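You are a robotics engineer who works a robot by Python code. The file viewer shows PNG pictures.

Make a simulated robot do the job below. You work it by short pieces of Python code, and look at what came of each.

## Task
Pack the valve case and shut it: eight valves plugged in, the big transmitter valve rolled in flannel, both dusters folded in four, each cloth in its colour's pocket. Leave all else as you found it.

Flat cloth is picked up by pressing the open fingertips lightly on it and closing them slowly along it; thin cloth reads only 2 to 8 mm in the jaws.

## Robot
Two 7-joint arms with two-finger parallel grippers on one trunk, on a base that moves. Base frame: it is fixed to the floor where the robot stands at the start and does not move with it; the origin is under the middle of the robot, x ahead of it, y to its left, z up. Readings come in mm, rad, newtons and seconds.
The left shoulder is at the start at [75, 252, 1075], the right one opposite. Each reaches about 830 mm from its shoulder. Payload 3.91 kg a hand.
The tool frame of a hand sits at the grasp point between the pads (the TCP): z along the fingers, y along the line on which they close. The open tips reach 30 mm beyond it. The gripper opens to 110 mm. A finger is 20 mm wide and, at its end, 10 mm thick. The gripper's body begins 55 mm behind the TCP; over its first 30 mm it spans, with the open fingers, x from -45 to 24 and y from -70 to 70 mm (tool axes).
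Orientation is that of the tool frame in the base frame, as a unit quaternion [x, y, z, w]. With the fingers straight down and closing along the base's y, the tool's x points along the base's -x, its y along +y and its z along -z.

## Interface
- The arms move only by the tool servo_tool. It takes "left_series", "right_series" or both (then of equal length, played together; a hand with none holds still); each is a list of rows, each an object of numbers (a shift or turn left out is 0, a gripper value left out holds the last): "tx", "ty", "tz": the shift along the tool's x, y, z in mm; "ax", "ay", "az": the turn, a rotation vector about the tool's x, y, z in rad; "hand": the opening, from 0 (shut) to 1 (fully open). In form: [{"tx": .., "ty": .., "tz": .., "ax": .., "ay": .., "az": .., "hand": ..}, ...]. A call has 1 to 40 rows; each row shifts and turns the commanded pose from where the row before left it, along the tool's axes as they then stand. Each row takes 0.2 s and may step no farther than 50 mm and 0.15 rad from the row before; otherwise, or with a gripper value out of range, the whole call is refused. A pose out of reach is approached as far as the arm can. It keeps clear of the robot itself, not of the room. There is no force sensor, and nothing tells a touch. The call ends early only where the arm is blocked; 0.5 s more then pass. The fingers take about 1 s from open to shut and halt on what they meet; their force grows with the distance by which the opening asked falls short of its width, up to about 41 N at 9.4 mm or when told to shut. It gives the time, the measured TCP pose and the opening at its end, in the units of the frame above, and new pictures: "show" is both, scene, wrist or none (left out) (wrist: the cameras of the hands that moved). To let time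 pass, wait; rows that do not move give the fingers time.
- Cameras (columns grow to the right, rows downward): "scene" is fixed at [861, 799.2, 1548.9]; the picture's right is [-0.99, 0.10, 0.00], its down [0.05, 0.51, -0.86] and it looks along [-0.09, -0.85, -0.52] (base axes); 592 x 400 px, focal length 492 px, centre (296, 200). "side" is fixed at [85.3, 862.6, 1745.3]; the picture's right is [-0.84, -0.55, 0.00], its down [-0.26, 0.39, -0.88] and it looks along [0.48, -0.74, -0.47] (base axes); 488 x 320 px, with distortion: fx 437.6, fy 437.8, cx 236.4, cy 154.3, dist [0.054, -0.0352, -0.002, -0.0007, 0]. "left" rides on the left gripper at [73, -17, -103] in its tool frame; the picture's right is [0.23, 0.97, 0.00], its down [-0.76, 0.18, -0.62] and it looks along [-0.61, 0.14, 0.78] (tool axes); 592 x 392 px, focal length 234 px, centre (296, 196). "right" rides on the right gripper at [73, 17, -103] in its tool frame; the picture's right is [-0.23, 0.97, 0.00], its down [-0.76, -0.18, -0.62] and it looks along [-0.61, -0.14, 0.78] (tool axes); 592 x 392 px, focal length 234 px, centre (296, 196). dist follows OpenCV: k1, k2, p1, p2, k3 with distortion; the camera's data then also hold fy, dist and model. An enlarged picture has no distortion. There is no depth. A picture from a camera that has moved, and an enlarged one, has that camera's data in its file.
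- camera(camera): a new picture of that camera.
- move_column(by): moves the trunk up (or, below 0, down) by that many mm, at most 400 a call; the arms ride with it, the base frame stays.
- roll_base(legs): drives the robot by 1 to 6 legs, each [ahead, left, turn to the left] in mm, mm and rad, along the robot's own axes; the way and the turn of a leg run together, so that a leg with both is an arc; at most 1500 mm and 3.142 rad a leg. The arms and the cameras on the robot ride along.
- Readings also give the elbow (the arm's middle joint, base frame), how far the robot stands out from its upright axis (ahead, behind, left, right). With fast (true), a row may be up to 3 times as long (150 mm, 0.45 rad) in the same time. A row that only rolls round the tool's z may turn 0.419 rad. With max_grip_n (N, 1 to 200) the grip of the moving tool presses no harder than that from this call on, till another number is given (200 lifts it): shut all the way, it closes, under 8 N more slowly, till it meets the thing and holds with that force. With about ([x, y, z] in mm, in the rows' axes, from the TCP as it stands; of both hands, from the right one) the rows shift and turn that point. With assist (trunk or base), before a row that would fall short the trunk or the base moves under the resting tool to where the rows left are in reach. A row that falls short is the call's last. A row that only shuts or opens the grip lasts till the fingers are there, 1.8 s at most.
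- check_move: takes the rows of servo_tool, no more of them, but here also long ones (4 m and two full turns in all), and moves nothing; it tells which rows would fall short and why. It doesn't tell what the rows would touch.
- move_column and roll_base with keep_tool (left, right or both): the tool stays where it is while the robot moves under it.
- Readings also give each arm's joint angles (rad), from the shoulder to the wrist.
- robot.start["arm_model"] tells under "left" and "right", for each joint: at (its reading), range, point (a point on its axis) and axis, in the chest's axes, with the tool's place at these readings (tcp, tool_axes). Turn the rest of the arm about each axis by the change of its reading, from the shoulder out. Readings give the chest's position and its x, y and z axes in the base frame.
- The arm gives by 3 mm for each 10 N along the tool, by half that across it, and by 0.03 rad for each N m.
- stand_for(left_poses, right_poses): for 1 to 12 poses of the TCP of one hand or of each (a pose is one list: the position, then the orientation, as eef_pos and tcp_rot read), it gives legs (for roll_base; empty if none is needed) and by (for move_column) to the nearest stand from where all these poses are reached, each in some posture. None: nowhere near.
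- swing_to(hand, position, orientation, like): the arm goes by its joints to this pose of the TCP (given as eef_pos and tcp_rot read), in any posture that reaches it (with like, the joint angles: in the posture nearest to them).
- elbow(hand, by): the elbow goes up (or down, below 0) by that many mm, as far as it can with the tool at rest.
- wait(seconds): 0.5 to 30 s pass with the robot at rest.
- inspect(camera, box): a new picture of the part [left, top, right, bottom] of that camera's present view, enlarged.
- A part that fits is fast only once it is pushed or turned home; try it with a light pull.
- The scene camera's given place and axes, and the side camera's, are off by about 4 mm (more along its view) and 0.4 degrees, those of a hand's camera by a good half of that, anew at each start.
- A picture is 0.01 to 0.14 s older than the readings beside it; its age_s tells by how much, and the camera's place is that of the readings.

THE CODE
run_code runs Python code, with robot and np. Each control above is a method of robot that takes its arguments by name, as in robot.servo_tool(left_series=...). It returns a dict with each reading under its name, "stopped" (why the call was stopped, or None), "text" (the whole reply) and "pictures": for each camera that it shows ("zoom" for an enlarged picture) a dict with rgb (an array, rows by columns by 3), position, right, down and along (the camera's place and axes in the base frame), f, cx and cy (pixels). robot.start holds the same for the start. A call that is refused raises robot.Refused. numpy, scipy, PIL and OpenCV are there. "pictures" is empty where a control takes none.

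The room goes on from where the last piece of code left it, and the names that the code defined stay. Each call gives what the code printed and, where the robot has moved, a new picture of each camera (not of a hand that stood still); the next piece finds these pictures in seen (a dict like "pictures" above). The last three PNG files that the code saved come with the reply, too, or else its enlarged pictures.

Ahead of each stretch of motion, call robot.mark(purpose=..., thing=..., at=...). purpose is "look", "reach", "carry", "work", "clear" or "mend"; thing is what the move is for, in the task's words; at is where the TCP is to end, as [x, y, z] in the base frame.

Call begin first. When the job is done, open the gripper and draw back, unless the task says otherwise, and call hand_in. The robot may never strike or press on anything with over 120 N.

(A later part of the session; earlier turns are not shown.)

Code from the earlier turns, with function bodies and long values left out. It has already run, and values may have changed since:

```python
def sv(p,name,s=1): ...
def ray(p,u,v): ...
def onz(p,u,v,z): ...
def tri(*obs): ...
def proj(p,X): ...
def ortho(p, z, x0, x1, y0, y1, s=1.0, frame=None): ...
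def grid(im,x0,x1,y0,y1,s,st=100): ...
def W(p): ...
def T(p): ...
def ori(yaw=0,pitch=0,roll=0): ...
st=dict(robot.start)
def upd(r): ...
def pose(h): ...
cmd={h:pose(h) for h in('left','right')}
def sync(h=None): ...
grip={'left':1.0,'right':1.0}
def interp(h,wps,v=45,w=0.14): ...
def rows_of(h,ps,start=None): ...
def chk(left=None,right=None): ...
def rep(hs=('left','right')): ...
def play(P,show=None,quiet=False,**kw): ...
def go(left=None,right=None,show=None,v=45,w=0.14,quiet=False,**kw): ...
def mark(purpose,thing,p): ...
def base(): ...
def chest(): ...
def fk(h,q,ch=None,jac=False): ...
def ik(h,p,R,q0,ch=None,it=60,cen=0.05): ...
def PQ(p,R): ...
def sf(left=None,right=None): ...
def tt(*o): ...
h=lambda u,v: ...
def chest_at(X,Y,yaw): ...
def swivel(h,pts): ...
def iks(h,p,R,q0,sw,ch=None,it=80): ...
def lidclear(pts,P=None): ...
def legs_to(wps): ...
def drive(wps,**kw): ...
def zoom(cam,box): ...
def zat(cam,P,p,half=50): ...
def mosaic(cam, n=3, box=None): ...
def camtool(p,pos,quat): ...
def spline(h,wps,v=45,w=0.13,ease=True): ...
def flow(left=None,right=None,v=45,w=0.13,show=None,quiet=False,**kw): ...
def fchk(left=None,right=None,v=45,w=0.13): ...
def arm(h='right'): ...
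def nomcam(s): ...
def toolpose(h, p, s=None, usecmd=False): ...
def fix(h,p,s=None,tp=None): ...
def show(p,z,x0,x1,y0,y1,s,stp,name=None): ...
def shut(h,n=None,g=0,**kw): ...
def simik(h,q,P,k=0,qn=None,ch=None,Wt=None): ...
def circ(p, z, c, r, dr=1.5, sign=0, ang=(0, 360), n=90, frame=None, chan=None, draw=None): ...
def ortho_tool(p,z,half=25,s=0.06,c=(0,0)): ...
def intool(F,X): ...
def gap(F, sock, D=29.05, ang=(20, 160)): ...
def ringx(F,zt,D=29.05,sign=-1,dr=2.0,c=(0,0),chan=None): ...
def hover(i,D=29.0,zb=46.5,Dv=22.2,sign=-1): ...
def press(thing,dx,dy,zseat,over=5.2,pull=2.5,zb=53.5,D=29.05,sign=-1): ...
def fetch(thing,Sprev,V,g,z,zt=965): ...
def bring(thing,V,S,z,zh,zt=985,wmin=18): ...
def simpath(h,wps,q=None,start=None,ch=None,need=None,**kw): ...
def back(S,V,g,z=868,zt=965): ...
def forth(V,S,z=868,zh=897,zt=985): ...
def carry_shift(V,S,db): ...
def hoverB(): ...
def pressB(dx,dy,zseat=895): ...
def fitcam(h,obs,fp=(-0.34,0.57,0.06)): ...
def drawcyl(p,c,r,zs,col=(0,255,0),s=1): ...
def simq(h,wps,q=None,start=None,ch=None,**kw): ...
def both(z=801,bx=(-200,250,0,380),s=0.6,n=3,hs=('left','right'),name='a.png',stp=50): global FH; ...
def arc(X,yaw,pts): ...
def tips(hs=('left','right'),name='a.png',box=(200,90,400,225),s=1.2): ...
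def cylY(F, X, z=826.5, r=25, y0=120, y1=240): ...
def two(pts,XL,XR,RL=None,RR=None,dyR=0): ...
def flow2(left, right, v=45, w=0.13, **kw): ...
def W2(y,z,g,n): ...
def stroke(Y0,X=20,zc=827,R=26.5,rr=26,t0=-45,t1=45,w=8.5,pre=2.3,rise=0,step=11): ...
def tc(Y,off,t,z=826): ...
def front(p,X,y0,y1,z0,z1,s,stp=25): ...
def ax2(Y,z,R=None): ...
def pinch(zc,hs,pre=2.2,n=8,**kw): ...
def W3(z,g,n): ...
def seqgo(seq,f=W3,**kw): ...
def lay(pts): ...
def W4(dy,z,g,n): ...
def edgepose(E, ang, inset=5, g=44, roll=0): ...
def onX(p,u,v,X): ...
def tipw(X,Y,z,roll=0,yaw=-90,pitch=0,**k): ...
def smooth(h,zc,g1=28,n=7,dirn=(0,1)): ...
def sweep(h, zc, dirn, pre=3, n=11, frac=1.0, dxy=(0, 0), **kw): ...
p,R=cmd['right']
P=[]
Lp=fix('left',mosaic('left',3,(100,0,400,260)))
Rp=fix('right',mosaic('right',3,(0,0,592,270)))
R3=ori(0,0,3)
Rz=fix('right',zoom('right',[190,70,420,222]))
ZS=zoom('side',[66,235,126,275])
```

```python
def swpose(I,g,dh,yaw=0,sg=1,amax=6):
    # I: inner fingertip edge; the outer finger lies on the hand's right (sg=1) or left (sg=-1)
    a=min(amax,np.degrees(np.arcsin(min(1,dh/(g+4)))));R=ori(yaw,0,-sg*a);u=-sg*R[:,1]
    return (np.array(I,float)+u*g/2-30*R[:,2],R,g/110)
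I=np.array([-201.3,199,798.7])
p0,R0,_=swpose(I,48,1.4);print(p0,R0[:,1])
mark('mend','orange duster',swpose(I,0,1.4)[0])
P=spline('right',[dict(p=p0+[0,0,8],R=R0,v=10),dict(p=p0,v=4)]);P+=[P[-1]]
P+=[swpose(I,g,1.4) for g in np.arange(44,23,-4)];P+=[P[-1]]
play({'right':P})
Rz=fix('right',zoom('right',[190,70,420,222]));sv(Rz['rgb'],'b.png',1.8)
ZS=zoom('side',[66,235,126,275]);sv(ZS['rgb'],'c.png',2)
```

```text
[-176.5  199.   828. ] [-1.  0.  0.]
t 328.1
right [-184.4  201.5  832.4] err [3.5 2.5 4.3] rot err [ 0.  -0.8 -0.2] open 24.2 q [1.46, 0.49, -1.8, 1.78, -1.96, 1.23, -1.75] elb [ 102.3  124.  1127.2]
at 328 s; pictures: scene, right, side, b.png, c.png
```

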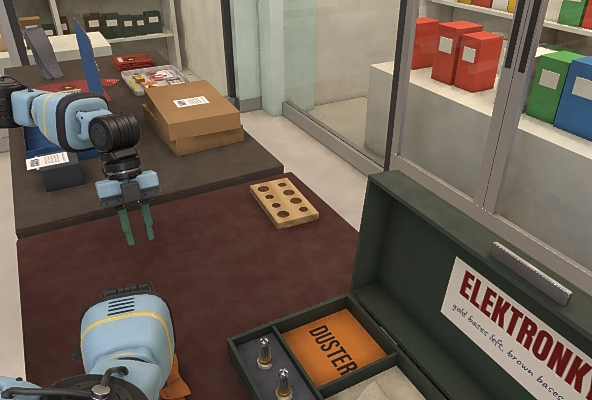

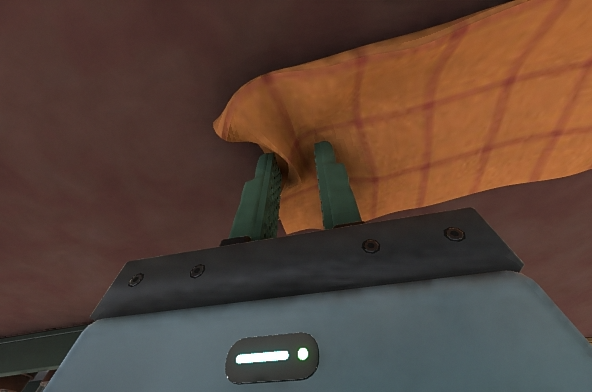

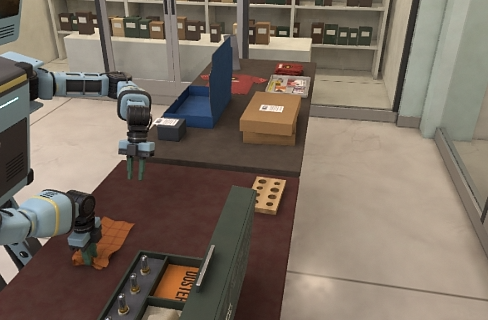

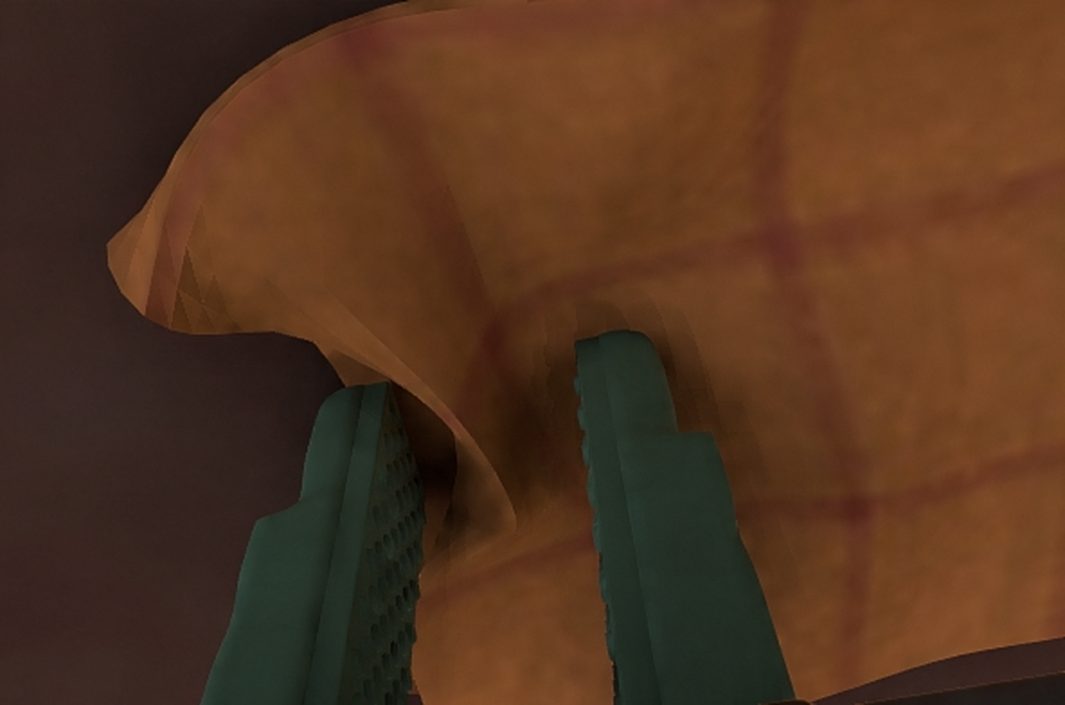

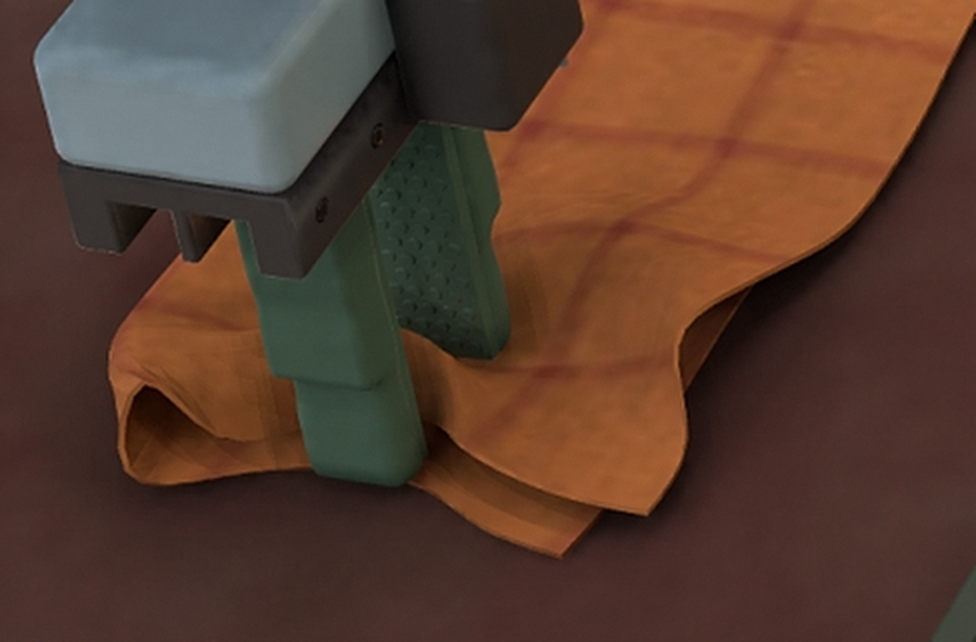

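```python
ZS2=zoom('side',[84,250,110,267]);sv(ZS2['rgb'],'c.png',2)
Rz=fix('right',zoom('right',[250,130,340,190]));sv(Rz['rgb'],'b.png',1.6)
Lp=fix('left',mosaic('left',3,(100,0,400,260)))
Rp=fix('right',mosaic('right',3,(0,0,592,270)))
sv(np.hstack([show(Lp,802,-420,-120,100,300,0.45,25),show(Rp,802,-420,-120,100,300,0.45,25)]),'a.png')
```

```text
at 328 s; pictures: c.png, b.png, a.png
```

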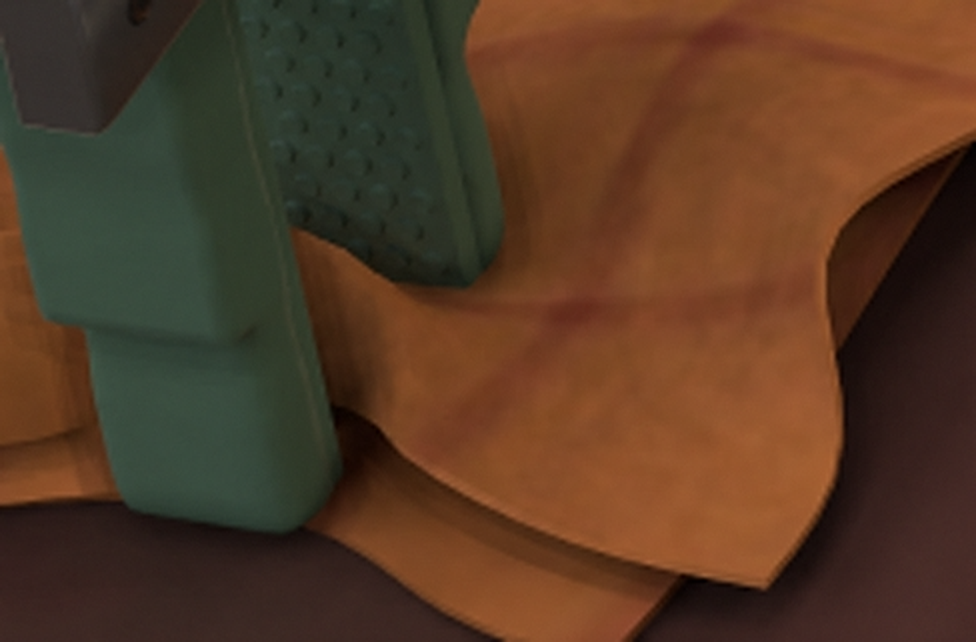

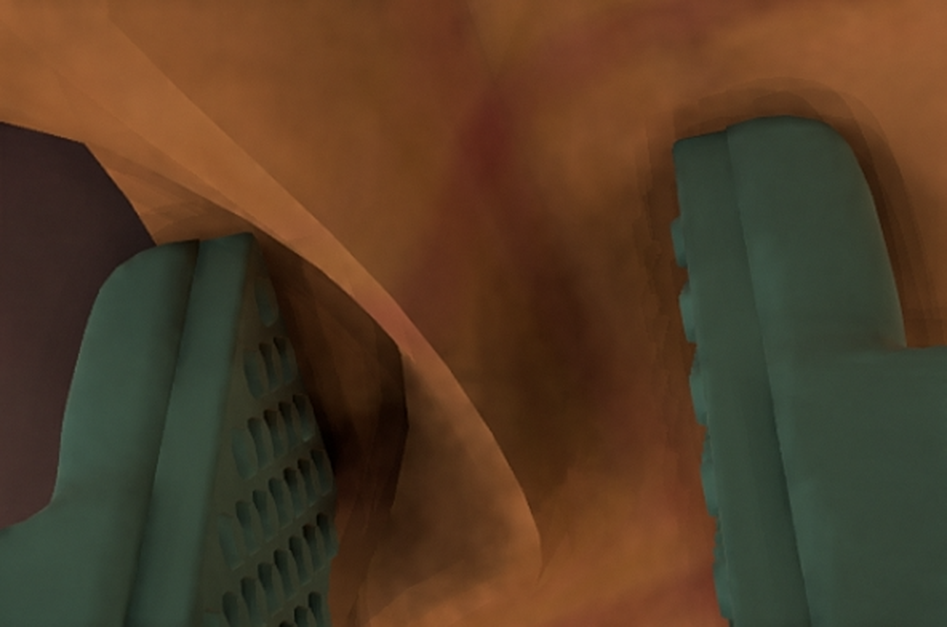

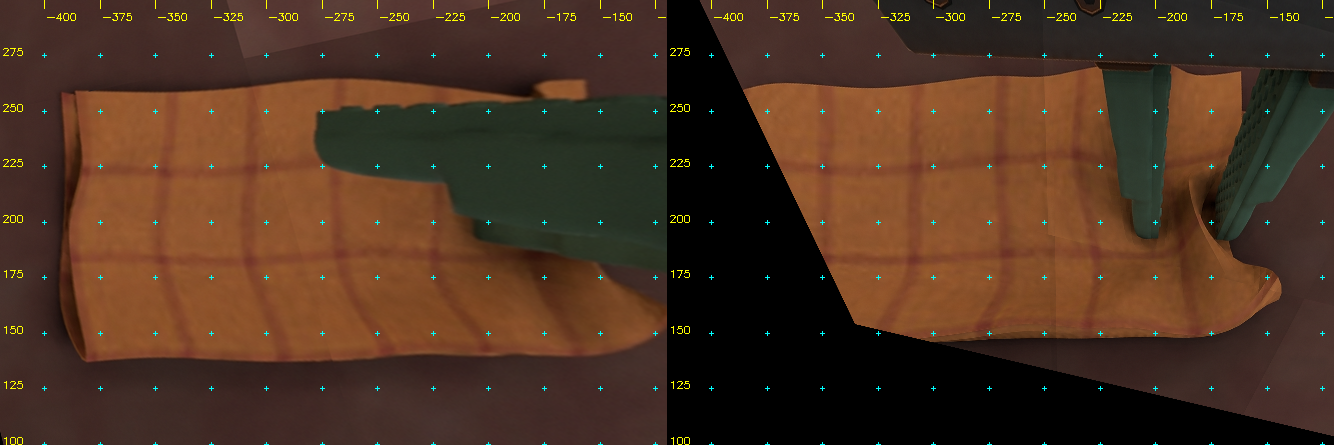

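```python
P=[swpose(I,g,1.4) for g in np.arange(20,-1,-4)];P+=[P[-1]]*2
play({'right':P})
Rz=fix('right',zoom('right',[190,70,420,222]));sv(Rz['rgb'],'a.png',1.5)
p=cmd['right'][0]
mark('carry','orange duster',p+[0,0,35])
flow(right=[dict(p=p+[0,0,8],v=6),dict(p=p+[-3,0,35],R=ori(0),v=14)])
Rz=fix('right',zoom('right',[190,70,420,222]));sv(Rz['rgb'],'b.png',1.5)
ZS=zoom('side',[60,222,135,272]);sv(ZS['rgb'],'c.png',2)
```

```text
t 329.8
right [-194.2  202.5  833.3] err [4.  3.5 4.8] rot err [ 0.2 -0.2  0.1] open 4.0 q [1.44, 0.5, -1.78, 1.78, -1.96, 1.18, -1.76] elb [ 104.2  123.  1122.7]
t 331.3
right [-200.1  201.2  862.7] err [ 1.1  2.2 -0.8] rot err [ 0.2 -0.  -0.1] open 3.0 q [1.51, 0.45, -1.78, 1.81, -1.92, 1.32, -1.7] elb [  89.6  133.8 1138.9]
at 331 s; pictures: scene, right, side, a.png, b.png, c.png
```

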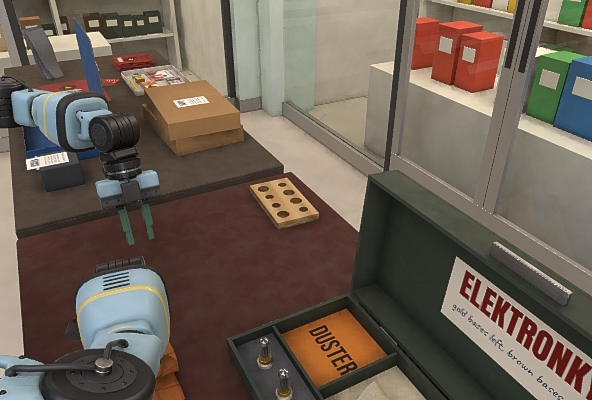

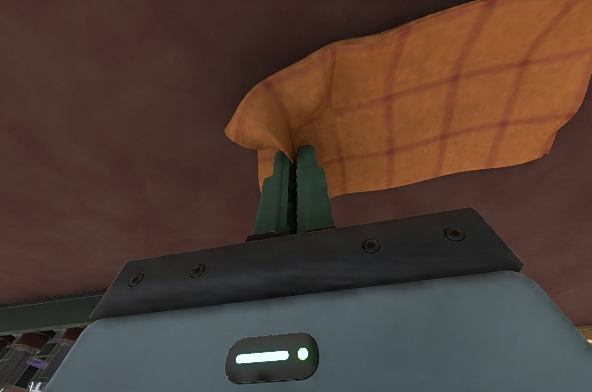

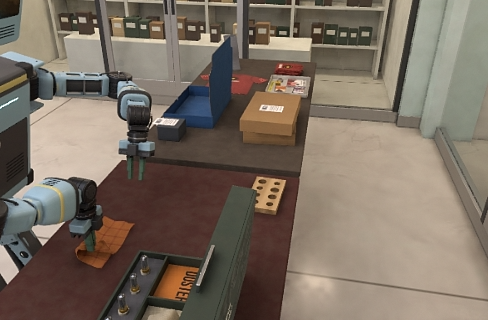

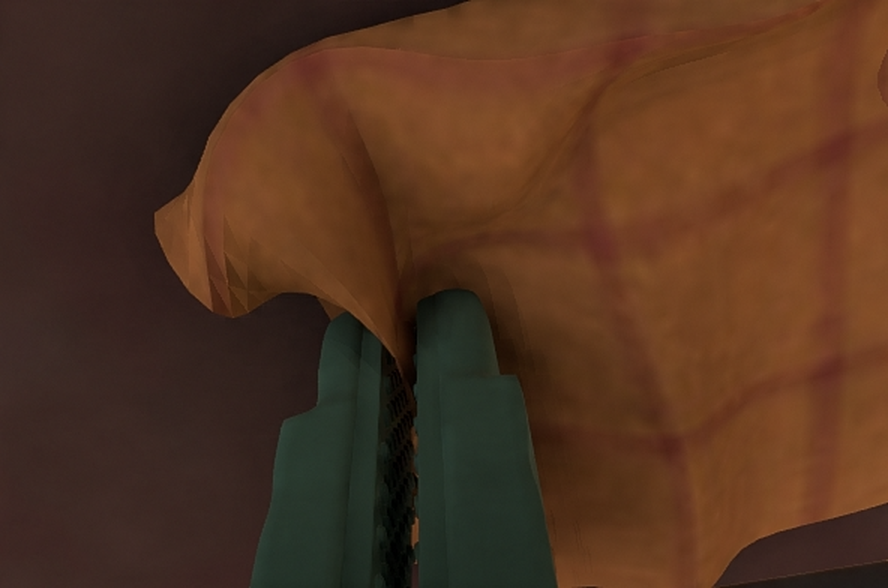

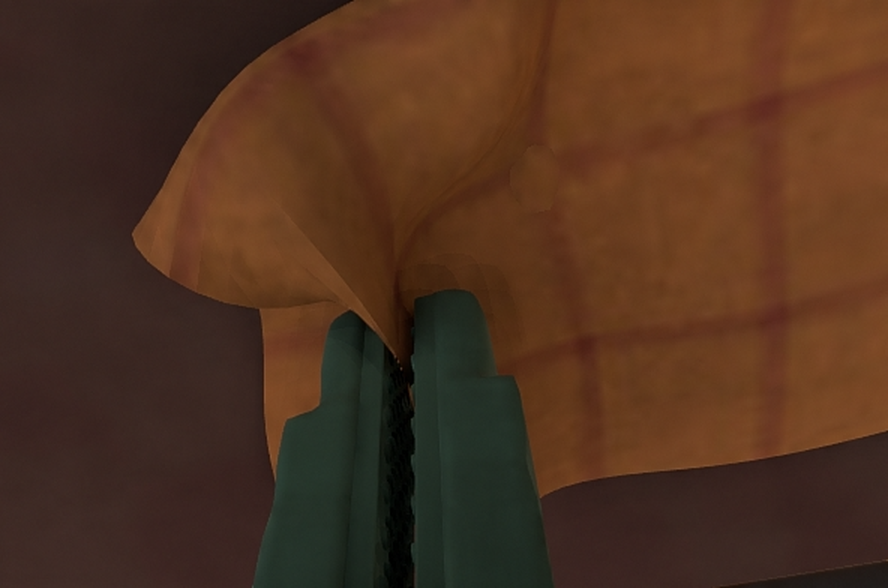

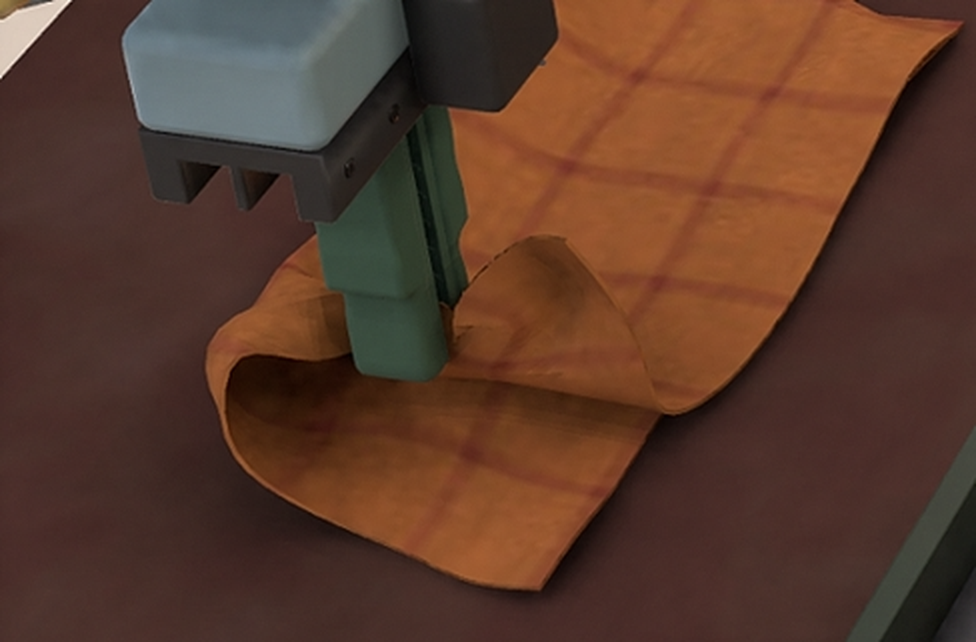

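```python
Rr=[dict(p=[-194,199,838],v=12),dict(p=[-180,199,838],g=32,n=4),dict(p=[-170,196,870],v=20),dict(p=[-125,175,905],R=ori(-50,-25),g=50),dict(p=[-85,150,900],R=ori(-90,-60),g=70)]
print(fchk(right=Rr+[dict(p=[-170,150,880])]))
for pit in(-50,-70,-85):
    print(pit,fchk(right=Rr[:-1]+[dict(p=[-85,150,900],R=ori(-90,pit)),dict(p=[-170,150,880])]))
print(simq('right',Rr))
```

```text
24 rows: every row is in reach
True
23 rows: every row is in reach
-50 True
25 rows: every row is in reach
-70 True
27 rows: every row is in reach
-85 True
22 end q [0.99, 1.19, -1.38, 1.95, -0.85, 0.66, -1.57] elbow [ 267.5  -54.6 1129.5] low elbow 1128 margin 0.57 j 4 err 0.0
(array([ 1. ,  1.2, -1.4,  1.9, -0.9,  0.7, -1.6]), (array([-85., 150., 900.]), array([[-0.5, -0. , -0.9],
       [-0. ,  1. , -0. ],
       [ 0.9, -0. , -0.5]])))
at 331 s; pictures: scene, side
```

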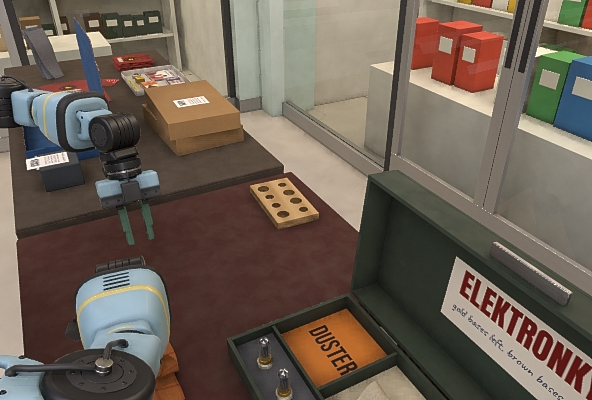

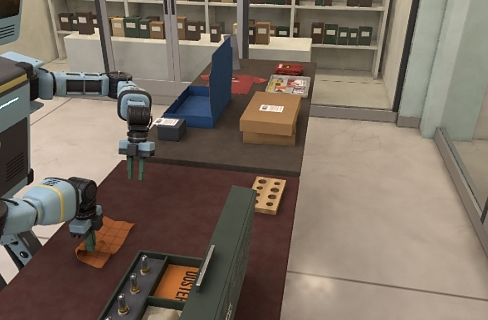

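```python
mark('mend','orange duster',[-215,155,875])
Rr=[dict(p=[-192,198,838],v=12),dict(p=[-177,198,837],g=32,n=4),dict(p=[-168,196,870],v=20),dict(p=[-120,175,905],R=ori(-50,-25),g=50),dict(p=[-70,150,905],R=ori(-90,-65),g=70)]
PR=spline('right',Rr,45,0.14)
PL=spline('left',[dict(p=[-330,200,945],R=ori(-90,8),g=40),dict(p=[-215,155,878],R=ori(-90,0),g=52)],26,0.13)
print(len(PR),len(PL))
PL=[(cmd['left'][0],cmd['left'][1],grip['left'])]*(len(PR)-len(PL))+PL
play({'left':PL,'right':PR})
Lp=fix('left',mosaic('left',3,(0,0,592,270)))
Rp=fix('right',mosaic('right',3,(0,0,592,270)))
ZS=zoom('side',[50,205,150,280]);sv(ZS['rgb'],'c.png',2)
sv(np.hstack([show(Lp,802,-400,-110,100,300,0.45,25),show(Rp,802,-400,-110,100,300,0.45,25)]),'a.png')
```

```text
21 12
t 336.1
left [-214.9  157.1  879. ] err [0.1 2.1 1. ] rot err [ 0.2 -0.   0.3] open 52.2 q [1.47, 0.04, -1.74, 1.63, 1.23, -1.42, 0.07] elb [-517.   150.9 1124.2]
right [-67.4 152.4 904.8] err [ 2.6  2.4 -0.2] rot err [-0.2  0.1 -0.1] open 72.8 q [0.92, 1.2, -1.31, 1.88, -0.68, 0.74, -1.75] elb [ 270.7  -66.3 1123.7]
at 336 s; pictures: scene, right, left, side, c.png, a.png
```

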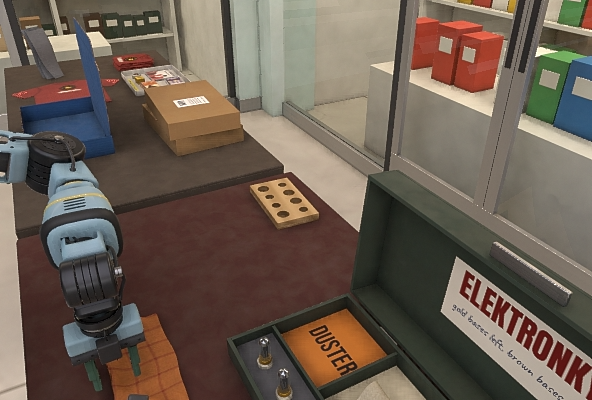

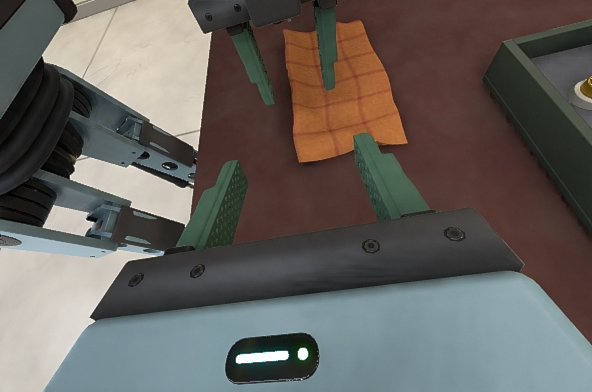

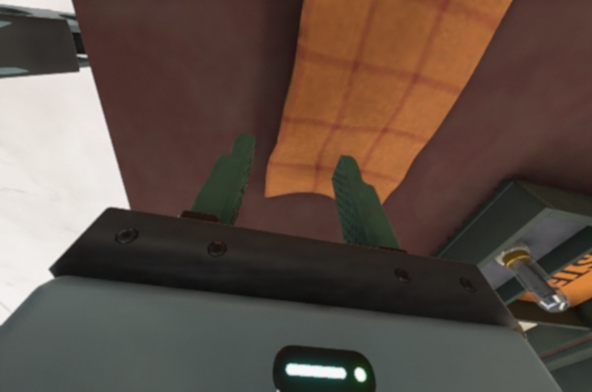

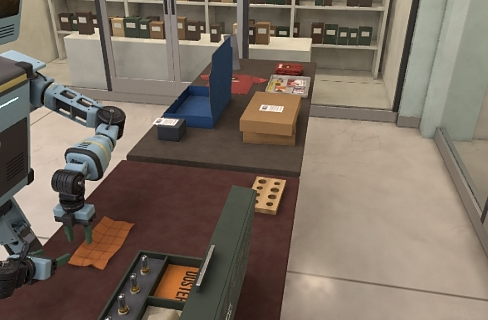

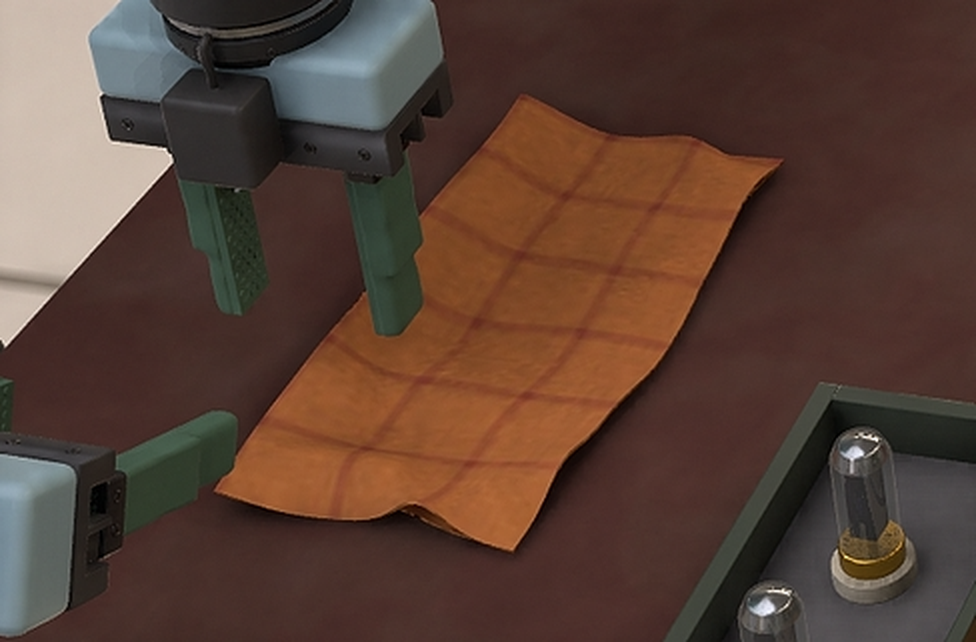

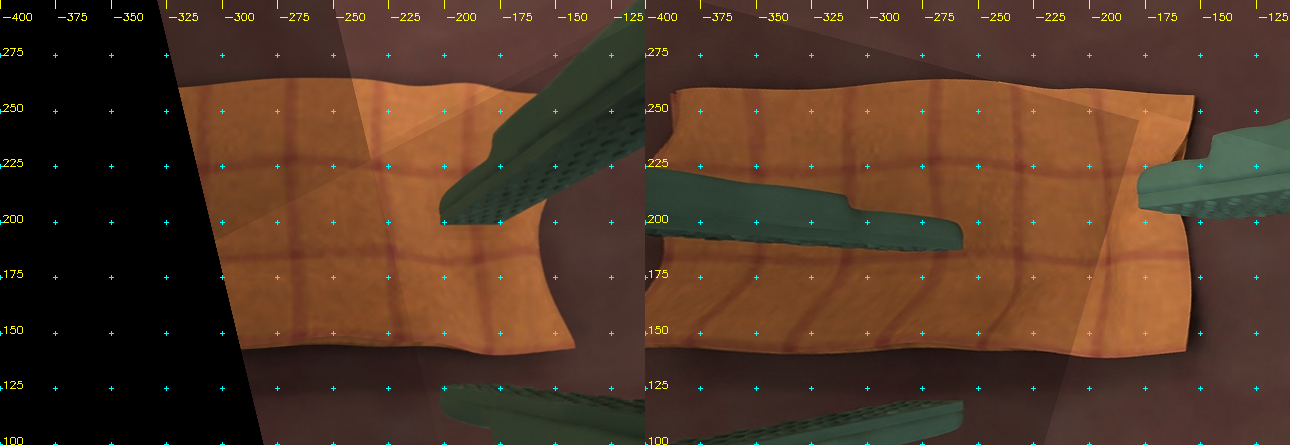

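```python
I=np.array([-203,169,799.8])
p0,R0,_=swpose(I,44,1.0,-90);print(p0,R0[:,1])
mark('reach','orange duster',swpose(I,0,1.0,-90)[0])
P=spline('left',[dict(p=p0+[0,0,22],R=R0,g=44,v=15),dict(p=p0+[0,0,5],v=8),dict(p=p0,v=4)])
P+=[swpose(I,g,1.0,-90,amax=3) for g in np.arange(39,-2,-5).clip(0)];P+=[P[-1]]*2
play({'left':P})
Rz=fix('right',zoom('right',[230,0,430,170]));sv(Rz['rgb'],'a.png',1.5)
ZS=zoom('side',[60,222,135,272]);sv(ZS['rgb'],'c.png',2)
```

```text
[-203.   146.4  829.3] [-0.  1.  0.]
t 339.8
left [-201.9  167.9  832.2] err [1.1 0.5 2.4] rot err [-0.5 -0.2 -0.5] open 5.3 q [1.4, -0.01, -1.78, 1.49, 1.13, -1.35, 0.03] elb [-499.5  141.5 1101.2]
at 340 s; pictures: scene, left, side, a.png, c.png
```

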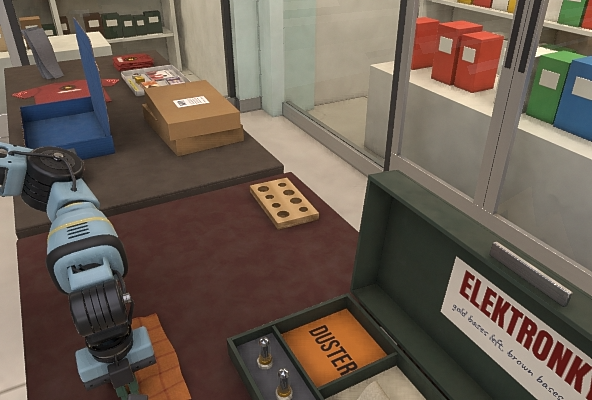

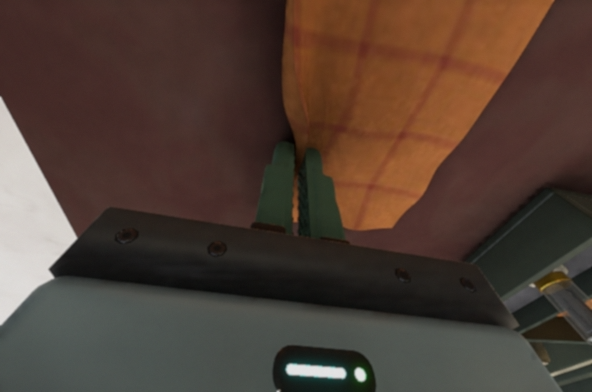

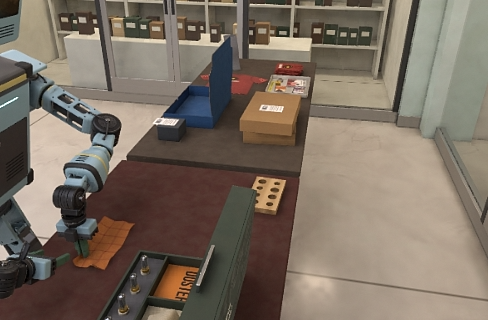

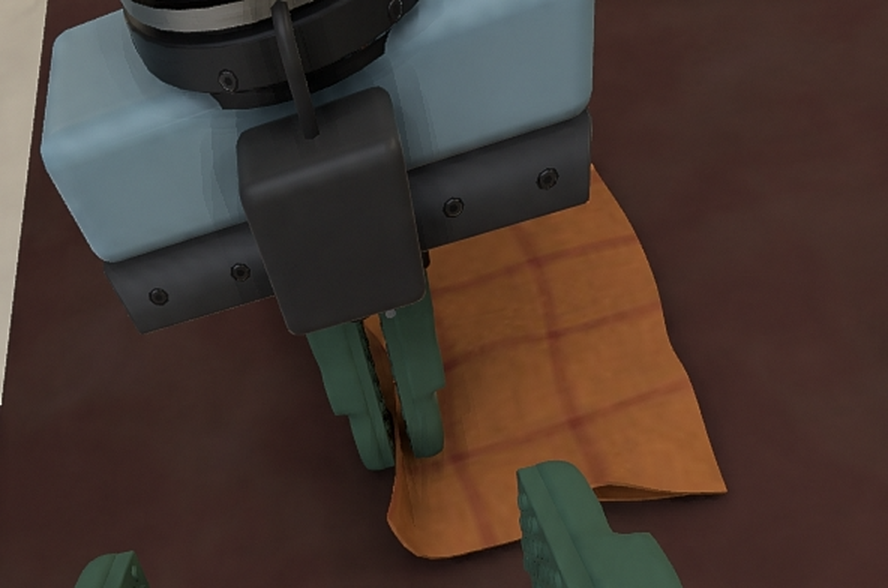

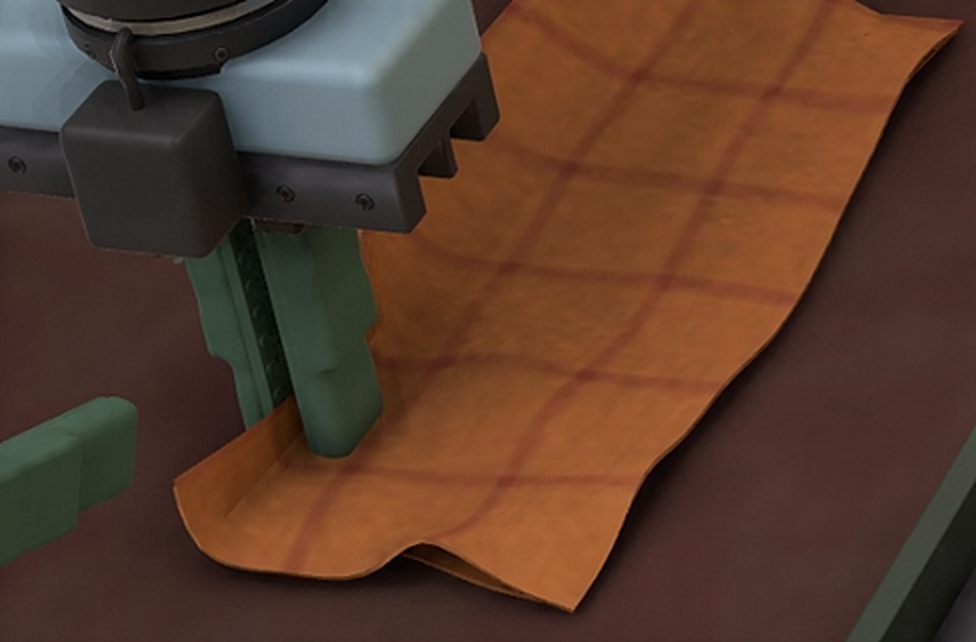

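```python
mark('carry','orange duster',[-225,195,960])
p=cmd['left'][0]
flow(left=[dict(p=p+[0,0,10],v=8),dict(p=[-208,178,895],R=ori(-90),v=20),dict(p=[-225,195,960],v=20)])
Rp=fix('right',mosaic('right',2,(0,0,592,270)));sv(Rp['rgb'],'a.png',1)
ZS=zoom('side',[45,195,150,275]);sv(ZS['rgb'],'c.png',2)
ZC=zoom('scene',[60,290,240,400]);sv(ZC['rgb'],'b.png',1.5)
```

```text
t 342.1
left [-223.9  197.   958.9] err [ 1.1  2.  -1.1] rot err [-0.1 -0.1  0.1] open 2.1 q [1.61, 0.08, -1.62, 1.63, 1.38, -1.52, -0.02] elb [-531.1  162.5 1172.6]
at 343 s; pictures: scene, left, side, a.png, c.png, b.png
```

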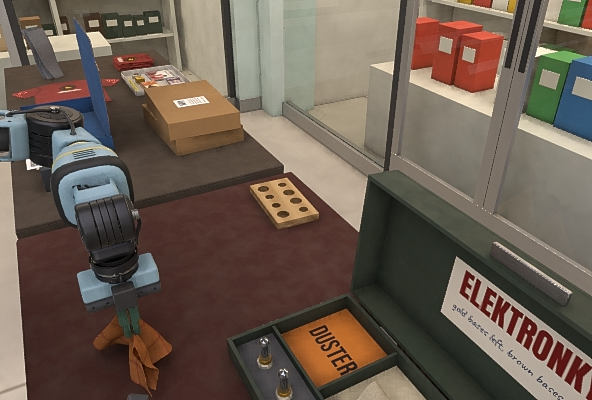

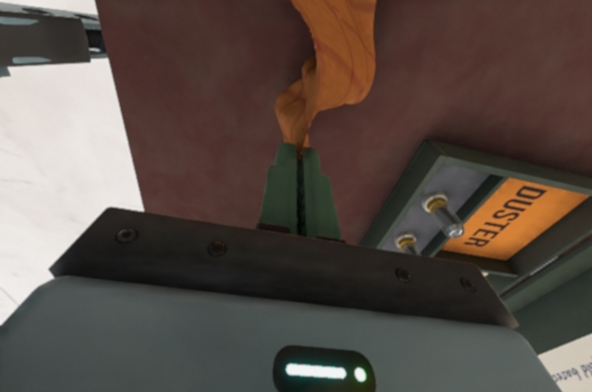

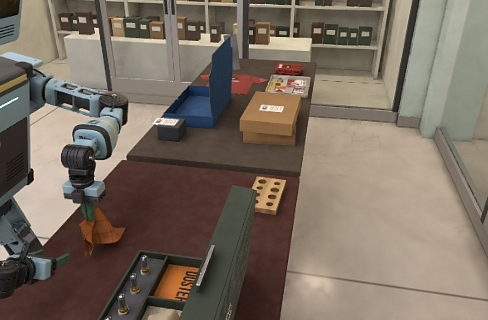

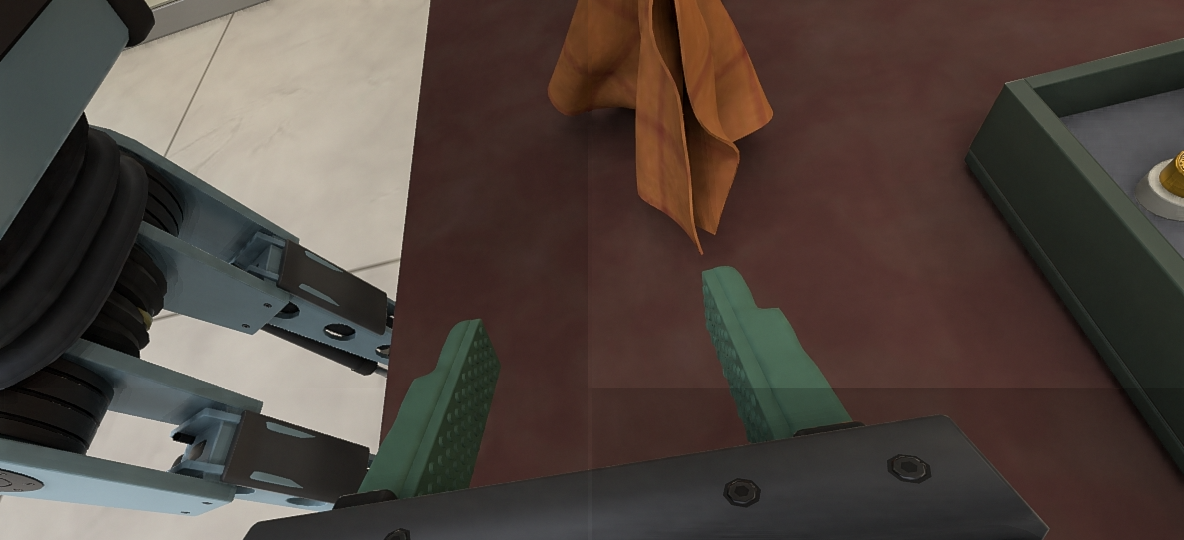

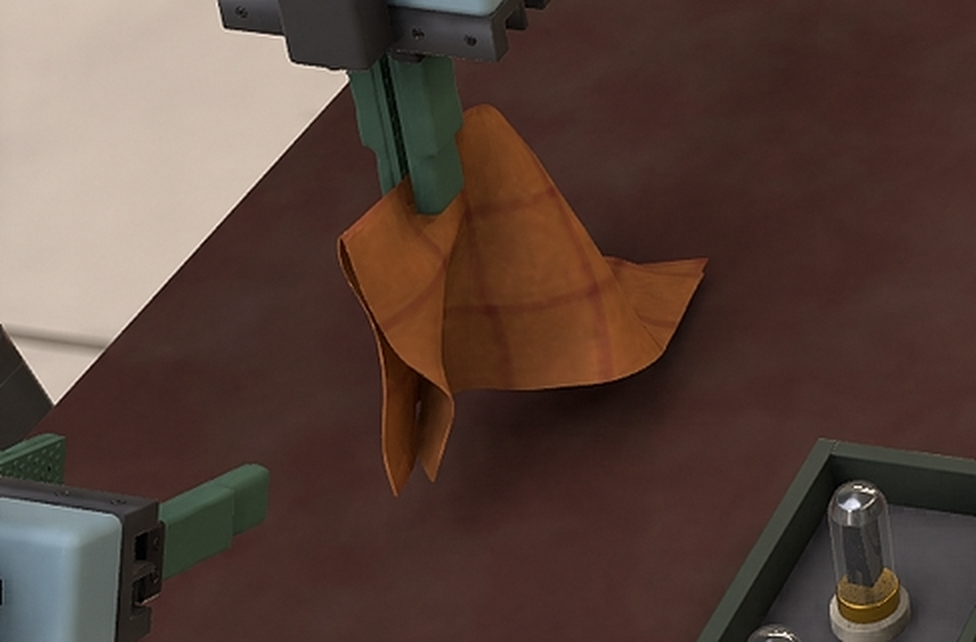

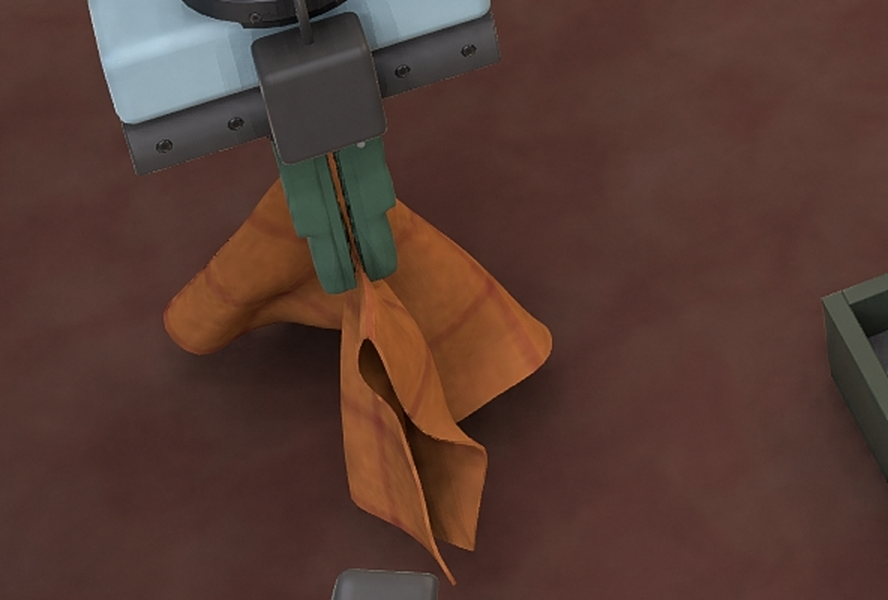

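```python
print('crease corner',tt((ZS,341/2,238/2),(ZC,366/1.5,340/1.5)))
print('lower corner',tt((ZS,396/2,496/2),(ZC,455/1.5,584/1.5),(Rp,702,254)))
print('top corner',tt((ZS,432/2,483/2),(ZC,473/1.5,550/1.5),(Rp,716,234)))
print('top knee',tt((ZS,452/2,400/2),(ZC,486/1.5,450/1.5),(Rp,738,148)))
print('top stripe',tt((ZS,381/2,330/2),(ZC,407/1.5,412/1.5)))
for u,v in[(385,395),(400,420),(415,480),(430,540)]:
    print([onX(ZC,u/1.5,v/1.5,X).round(0) for X in(-190,-175)])
for u,v in[(640,0),(655,60),(680,115),(690,200)]:
    print('R',[onX(Rp,u,v,X).round(0) for X in(-190,-175)])
```

```text
crease corner (array([-177. ,  189. ,  943.1]), [0.6, 0.6])
lower corner (array([-164. ,  199.3,  832.7]), [1.4, 1.4, 2.0])
top corner (array([-175.1,  208.3,  831.9]), [1.9, 1.6, 2.1])
top knee (array([-181.8,  219.3,  870.5]), [2.9, 1.0, 3.0])
top stripe (array([-180.7,  196.1,  899.7]), [1.9, 1.9])
[array([-190.,  191.,  904.]), array([-175.,  191.,  919.])]
[array([-190.,  194.,  890.]), array([-175.,  193.,  906.])]
[array([-190.,  194.,  860.]), array([-175.,  194.,  876.])]
[array([-190.,  194.,  828.]), array([-175.,  194.,  846.])]
R [array([-190.,  186.,  933.]), array([-175.,  185.,  940.])]
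R [array([-190.,  189.,  913.]), array([-175.,  187.,  922.])]
R [array([-190.,  197.,  890.]), array([-175.,  195.,  900.])]
R [array([-190.,  200.,  845.]), array([-175.,  197.,  859.])]
at 343 s; pictures: none, as the robot has not moved
```

```python
mark('reach','orange duster',[-172,199,891])
Rr=[tipw(-140,192,896,pitch=-78,g=62),tipw(-175,197,890,pitch=-82,g=56,v=20),tipw(-204,197,886.5,pitch=-82,v=12)]
assert fchk(right=Rr)
flow(right=Rr,v=30)
Rz=fix('right',zoom('right',[190,50,420,202]));sv(Rz['rgb'],'a.png',1.5)
ZS=zoom('side',[55,205,130,255]);sv(ZS['rgb'],'c.png',1.6)
```

```text
7 rows: every row is in reach
t 345.0
right [-173.5  198.8  891.9] err [0.8 1.8 1.2] rot err [0.1 0.  0.2] open 55.8 q [0.84, 0.83, -1.23, 1.62, -0.48, 0.78, -1.95] elb [ 196.8  -16.3 1041.8]
at 345 s; pictures: scene, right, side, a.png, c.png
```

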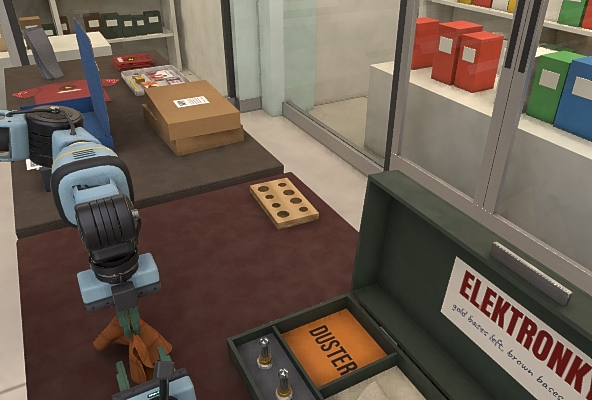

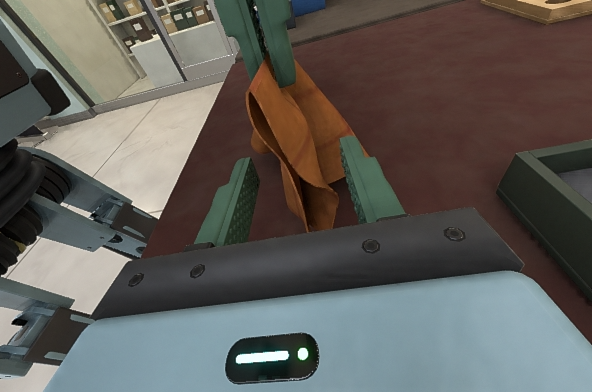

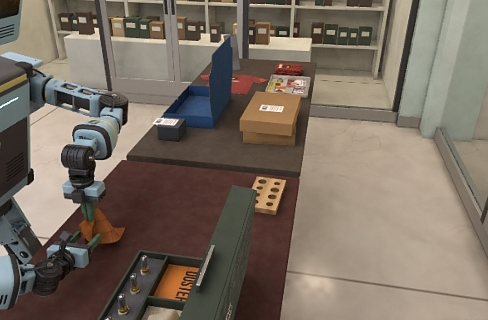

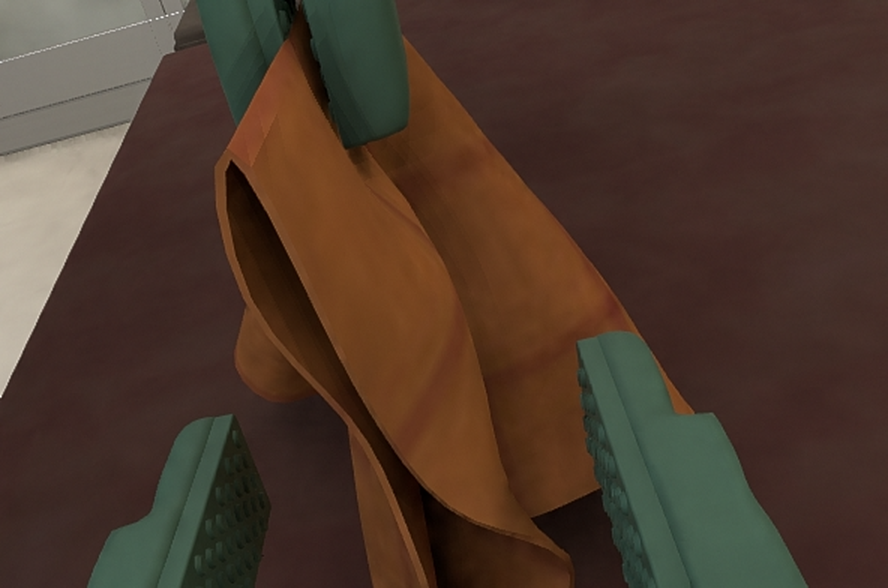

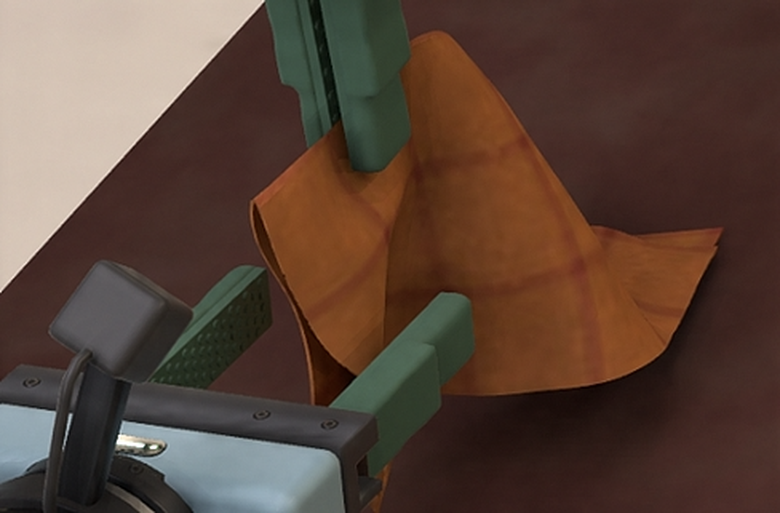

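```python
play({'right':[(cmd['right'][0],cmd['right'][1],g/110) for g in(42,28,16,6,0,0,0)]})
Rz=fix('right',zoom('right',[190,50,420,202]));sv(Rz['rgb'],'a.png',1.3)
mark('carry','orange duster',[-215,197,1100])
PL=spline('left',[dict(p=[-225,195,962],g=30,n=2),dict(p=[-235,198,1000],v=20),dict(p=[-330,230,1030],R=ori(-90,15)),dict(p=[-450,280,1030],R=ori(-90,30))],45)
Rr=[tipw(-208,197,910,pitch=-72,v=15),tipw(-225,197,990,pitch=-35,v=25),tipw(-225,197,1070,pitch=0,v=25)]
assert fchk(right=Rr)
PR=[(cmd['right'][0],cmd['right'][1],0.)]*6+spline('right',Rr,25,0.11)
print(len(PL),len(PR))
play({'left':PL,'right':PR})
ZS=zoom('side',[20,150,170,275]);sv(ZS['rgb'],'c.png',1.8)
Lp=fix('left',mosaic('left',2,(0,0,592,270)));sv(Lp['rgb'],'b.png',1)
```

```text
t 347.1
right [-173.6  199.   891.9] err [0.7 2.  1.2] rot err [0.1 0.1 0.2] open 2.8 q [0.84, 0.83, -1.23, 1.62, -0.48, 0.78, -1.95] elb [ 196.8  -16.3 1041.8]
13 rows: right hand would fall short: row 7, 8, 9, 10, 11, 12, 13 (row 7: the arm would meet the other arm; short by 20.0 mm and 0.122 rad; the last pose is in reach with the trunk moved by -100.0 mm; with assist the robot looks for a place from which the rows are in reach)
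Traceback (most recent call last):
  File "code124", line 6, in <module>
    assert fchk(right=Rr)
           ~~~~^^^^^^^^^^
AssertionError
at 348 s; pictures: scene, right, side, a.png
```

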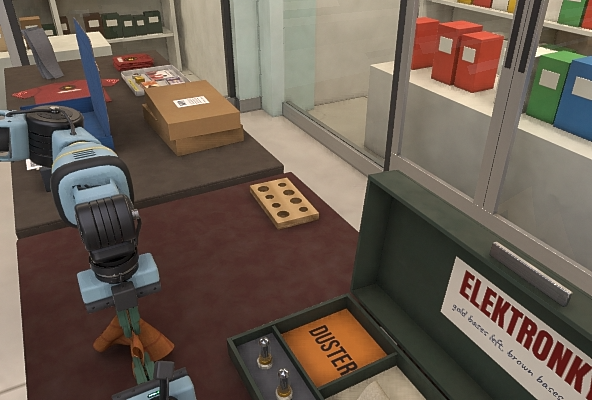

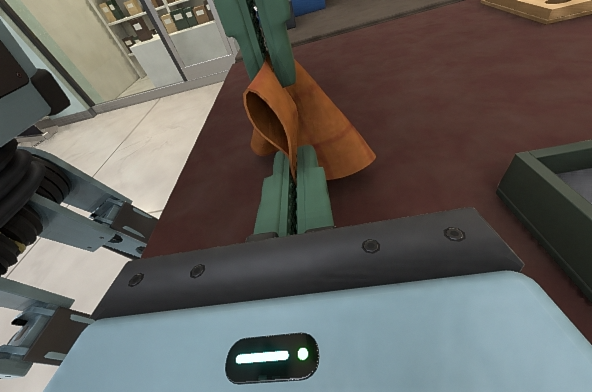

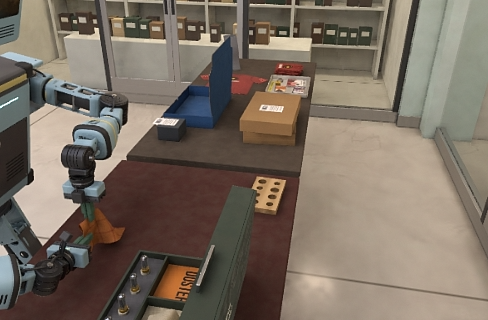

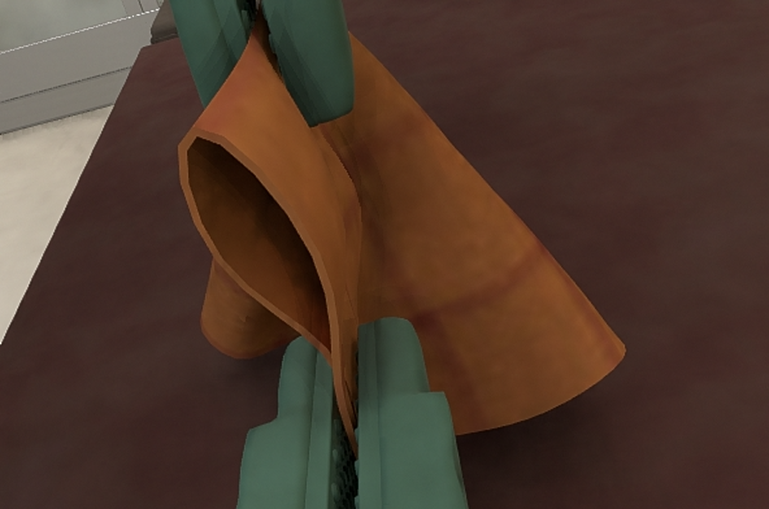

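```python
PR=[(cmd['right'][0],cmd['right'][1],0.)]*7+spline('right',Rr,25,0.11)
n=max(len(PL),len(PR));PL2=PL+[PL[-1]]*(n-len(PL));PR2=PR+[PR[-1]]*(n-len(PR))
t=robot.check_move(left_series=rows_of('left',PL2),right_series=rows_of('right',PR2))['text'];print(len(PL),len(PR),t)
assert t.startswith('every')
play({'left':PL2,'right':PR2})
ZS=zoom('side',[20,150,170,275]);sv(ZS['rgb'],'c.png',1.8)
Lp=fix('left',mosaic('left',2,(0,0,592,270)));sv(Lp['rgb'],'b.png',1)
ZC=zoom('scene',[20,220,290,400]);sv(ZC['rgb'],'a.png',1.5)
```

```text
10 22 every row is in reach
t 352.6
left [-448.5  282.6 1030.3] err [1.5 2.6 0.3] rot err [-0.1  0.3 -0.2] open 30.7 q [1.48, 0.84, -1.26, 1.78, 1.7, -1.28, -0.71] elb [-762.8   68.4 1164.9]
right [-222.9  197.9 1099.6] err [ 2.1  0.9 -0.4] rot err [ 0.1 -0.2 -0.1] open 2.8 q [2.32, 0.35, -1.99, 1.92, -1.17, 1.22, -0.17] elb [  56.8  119.9 1385.4]
at 354 s; pictures: scene, right, left, side, c.png, b.png, a.png
```

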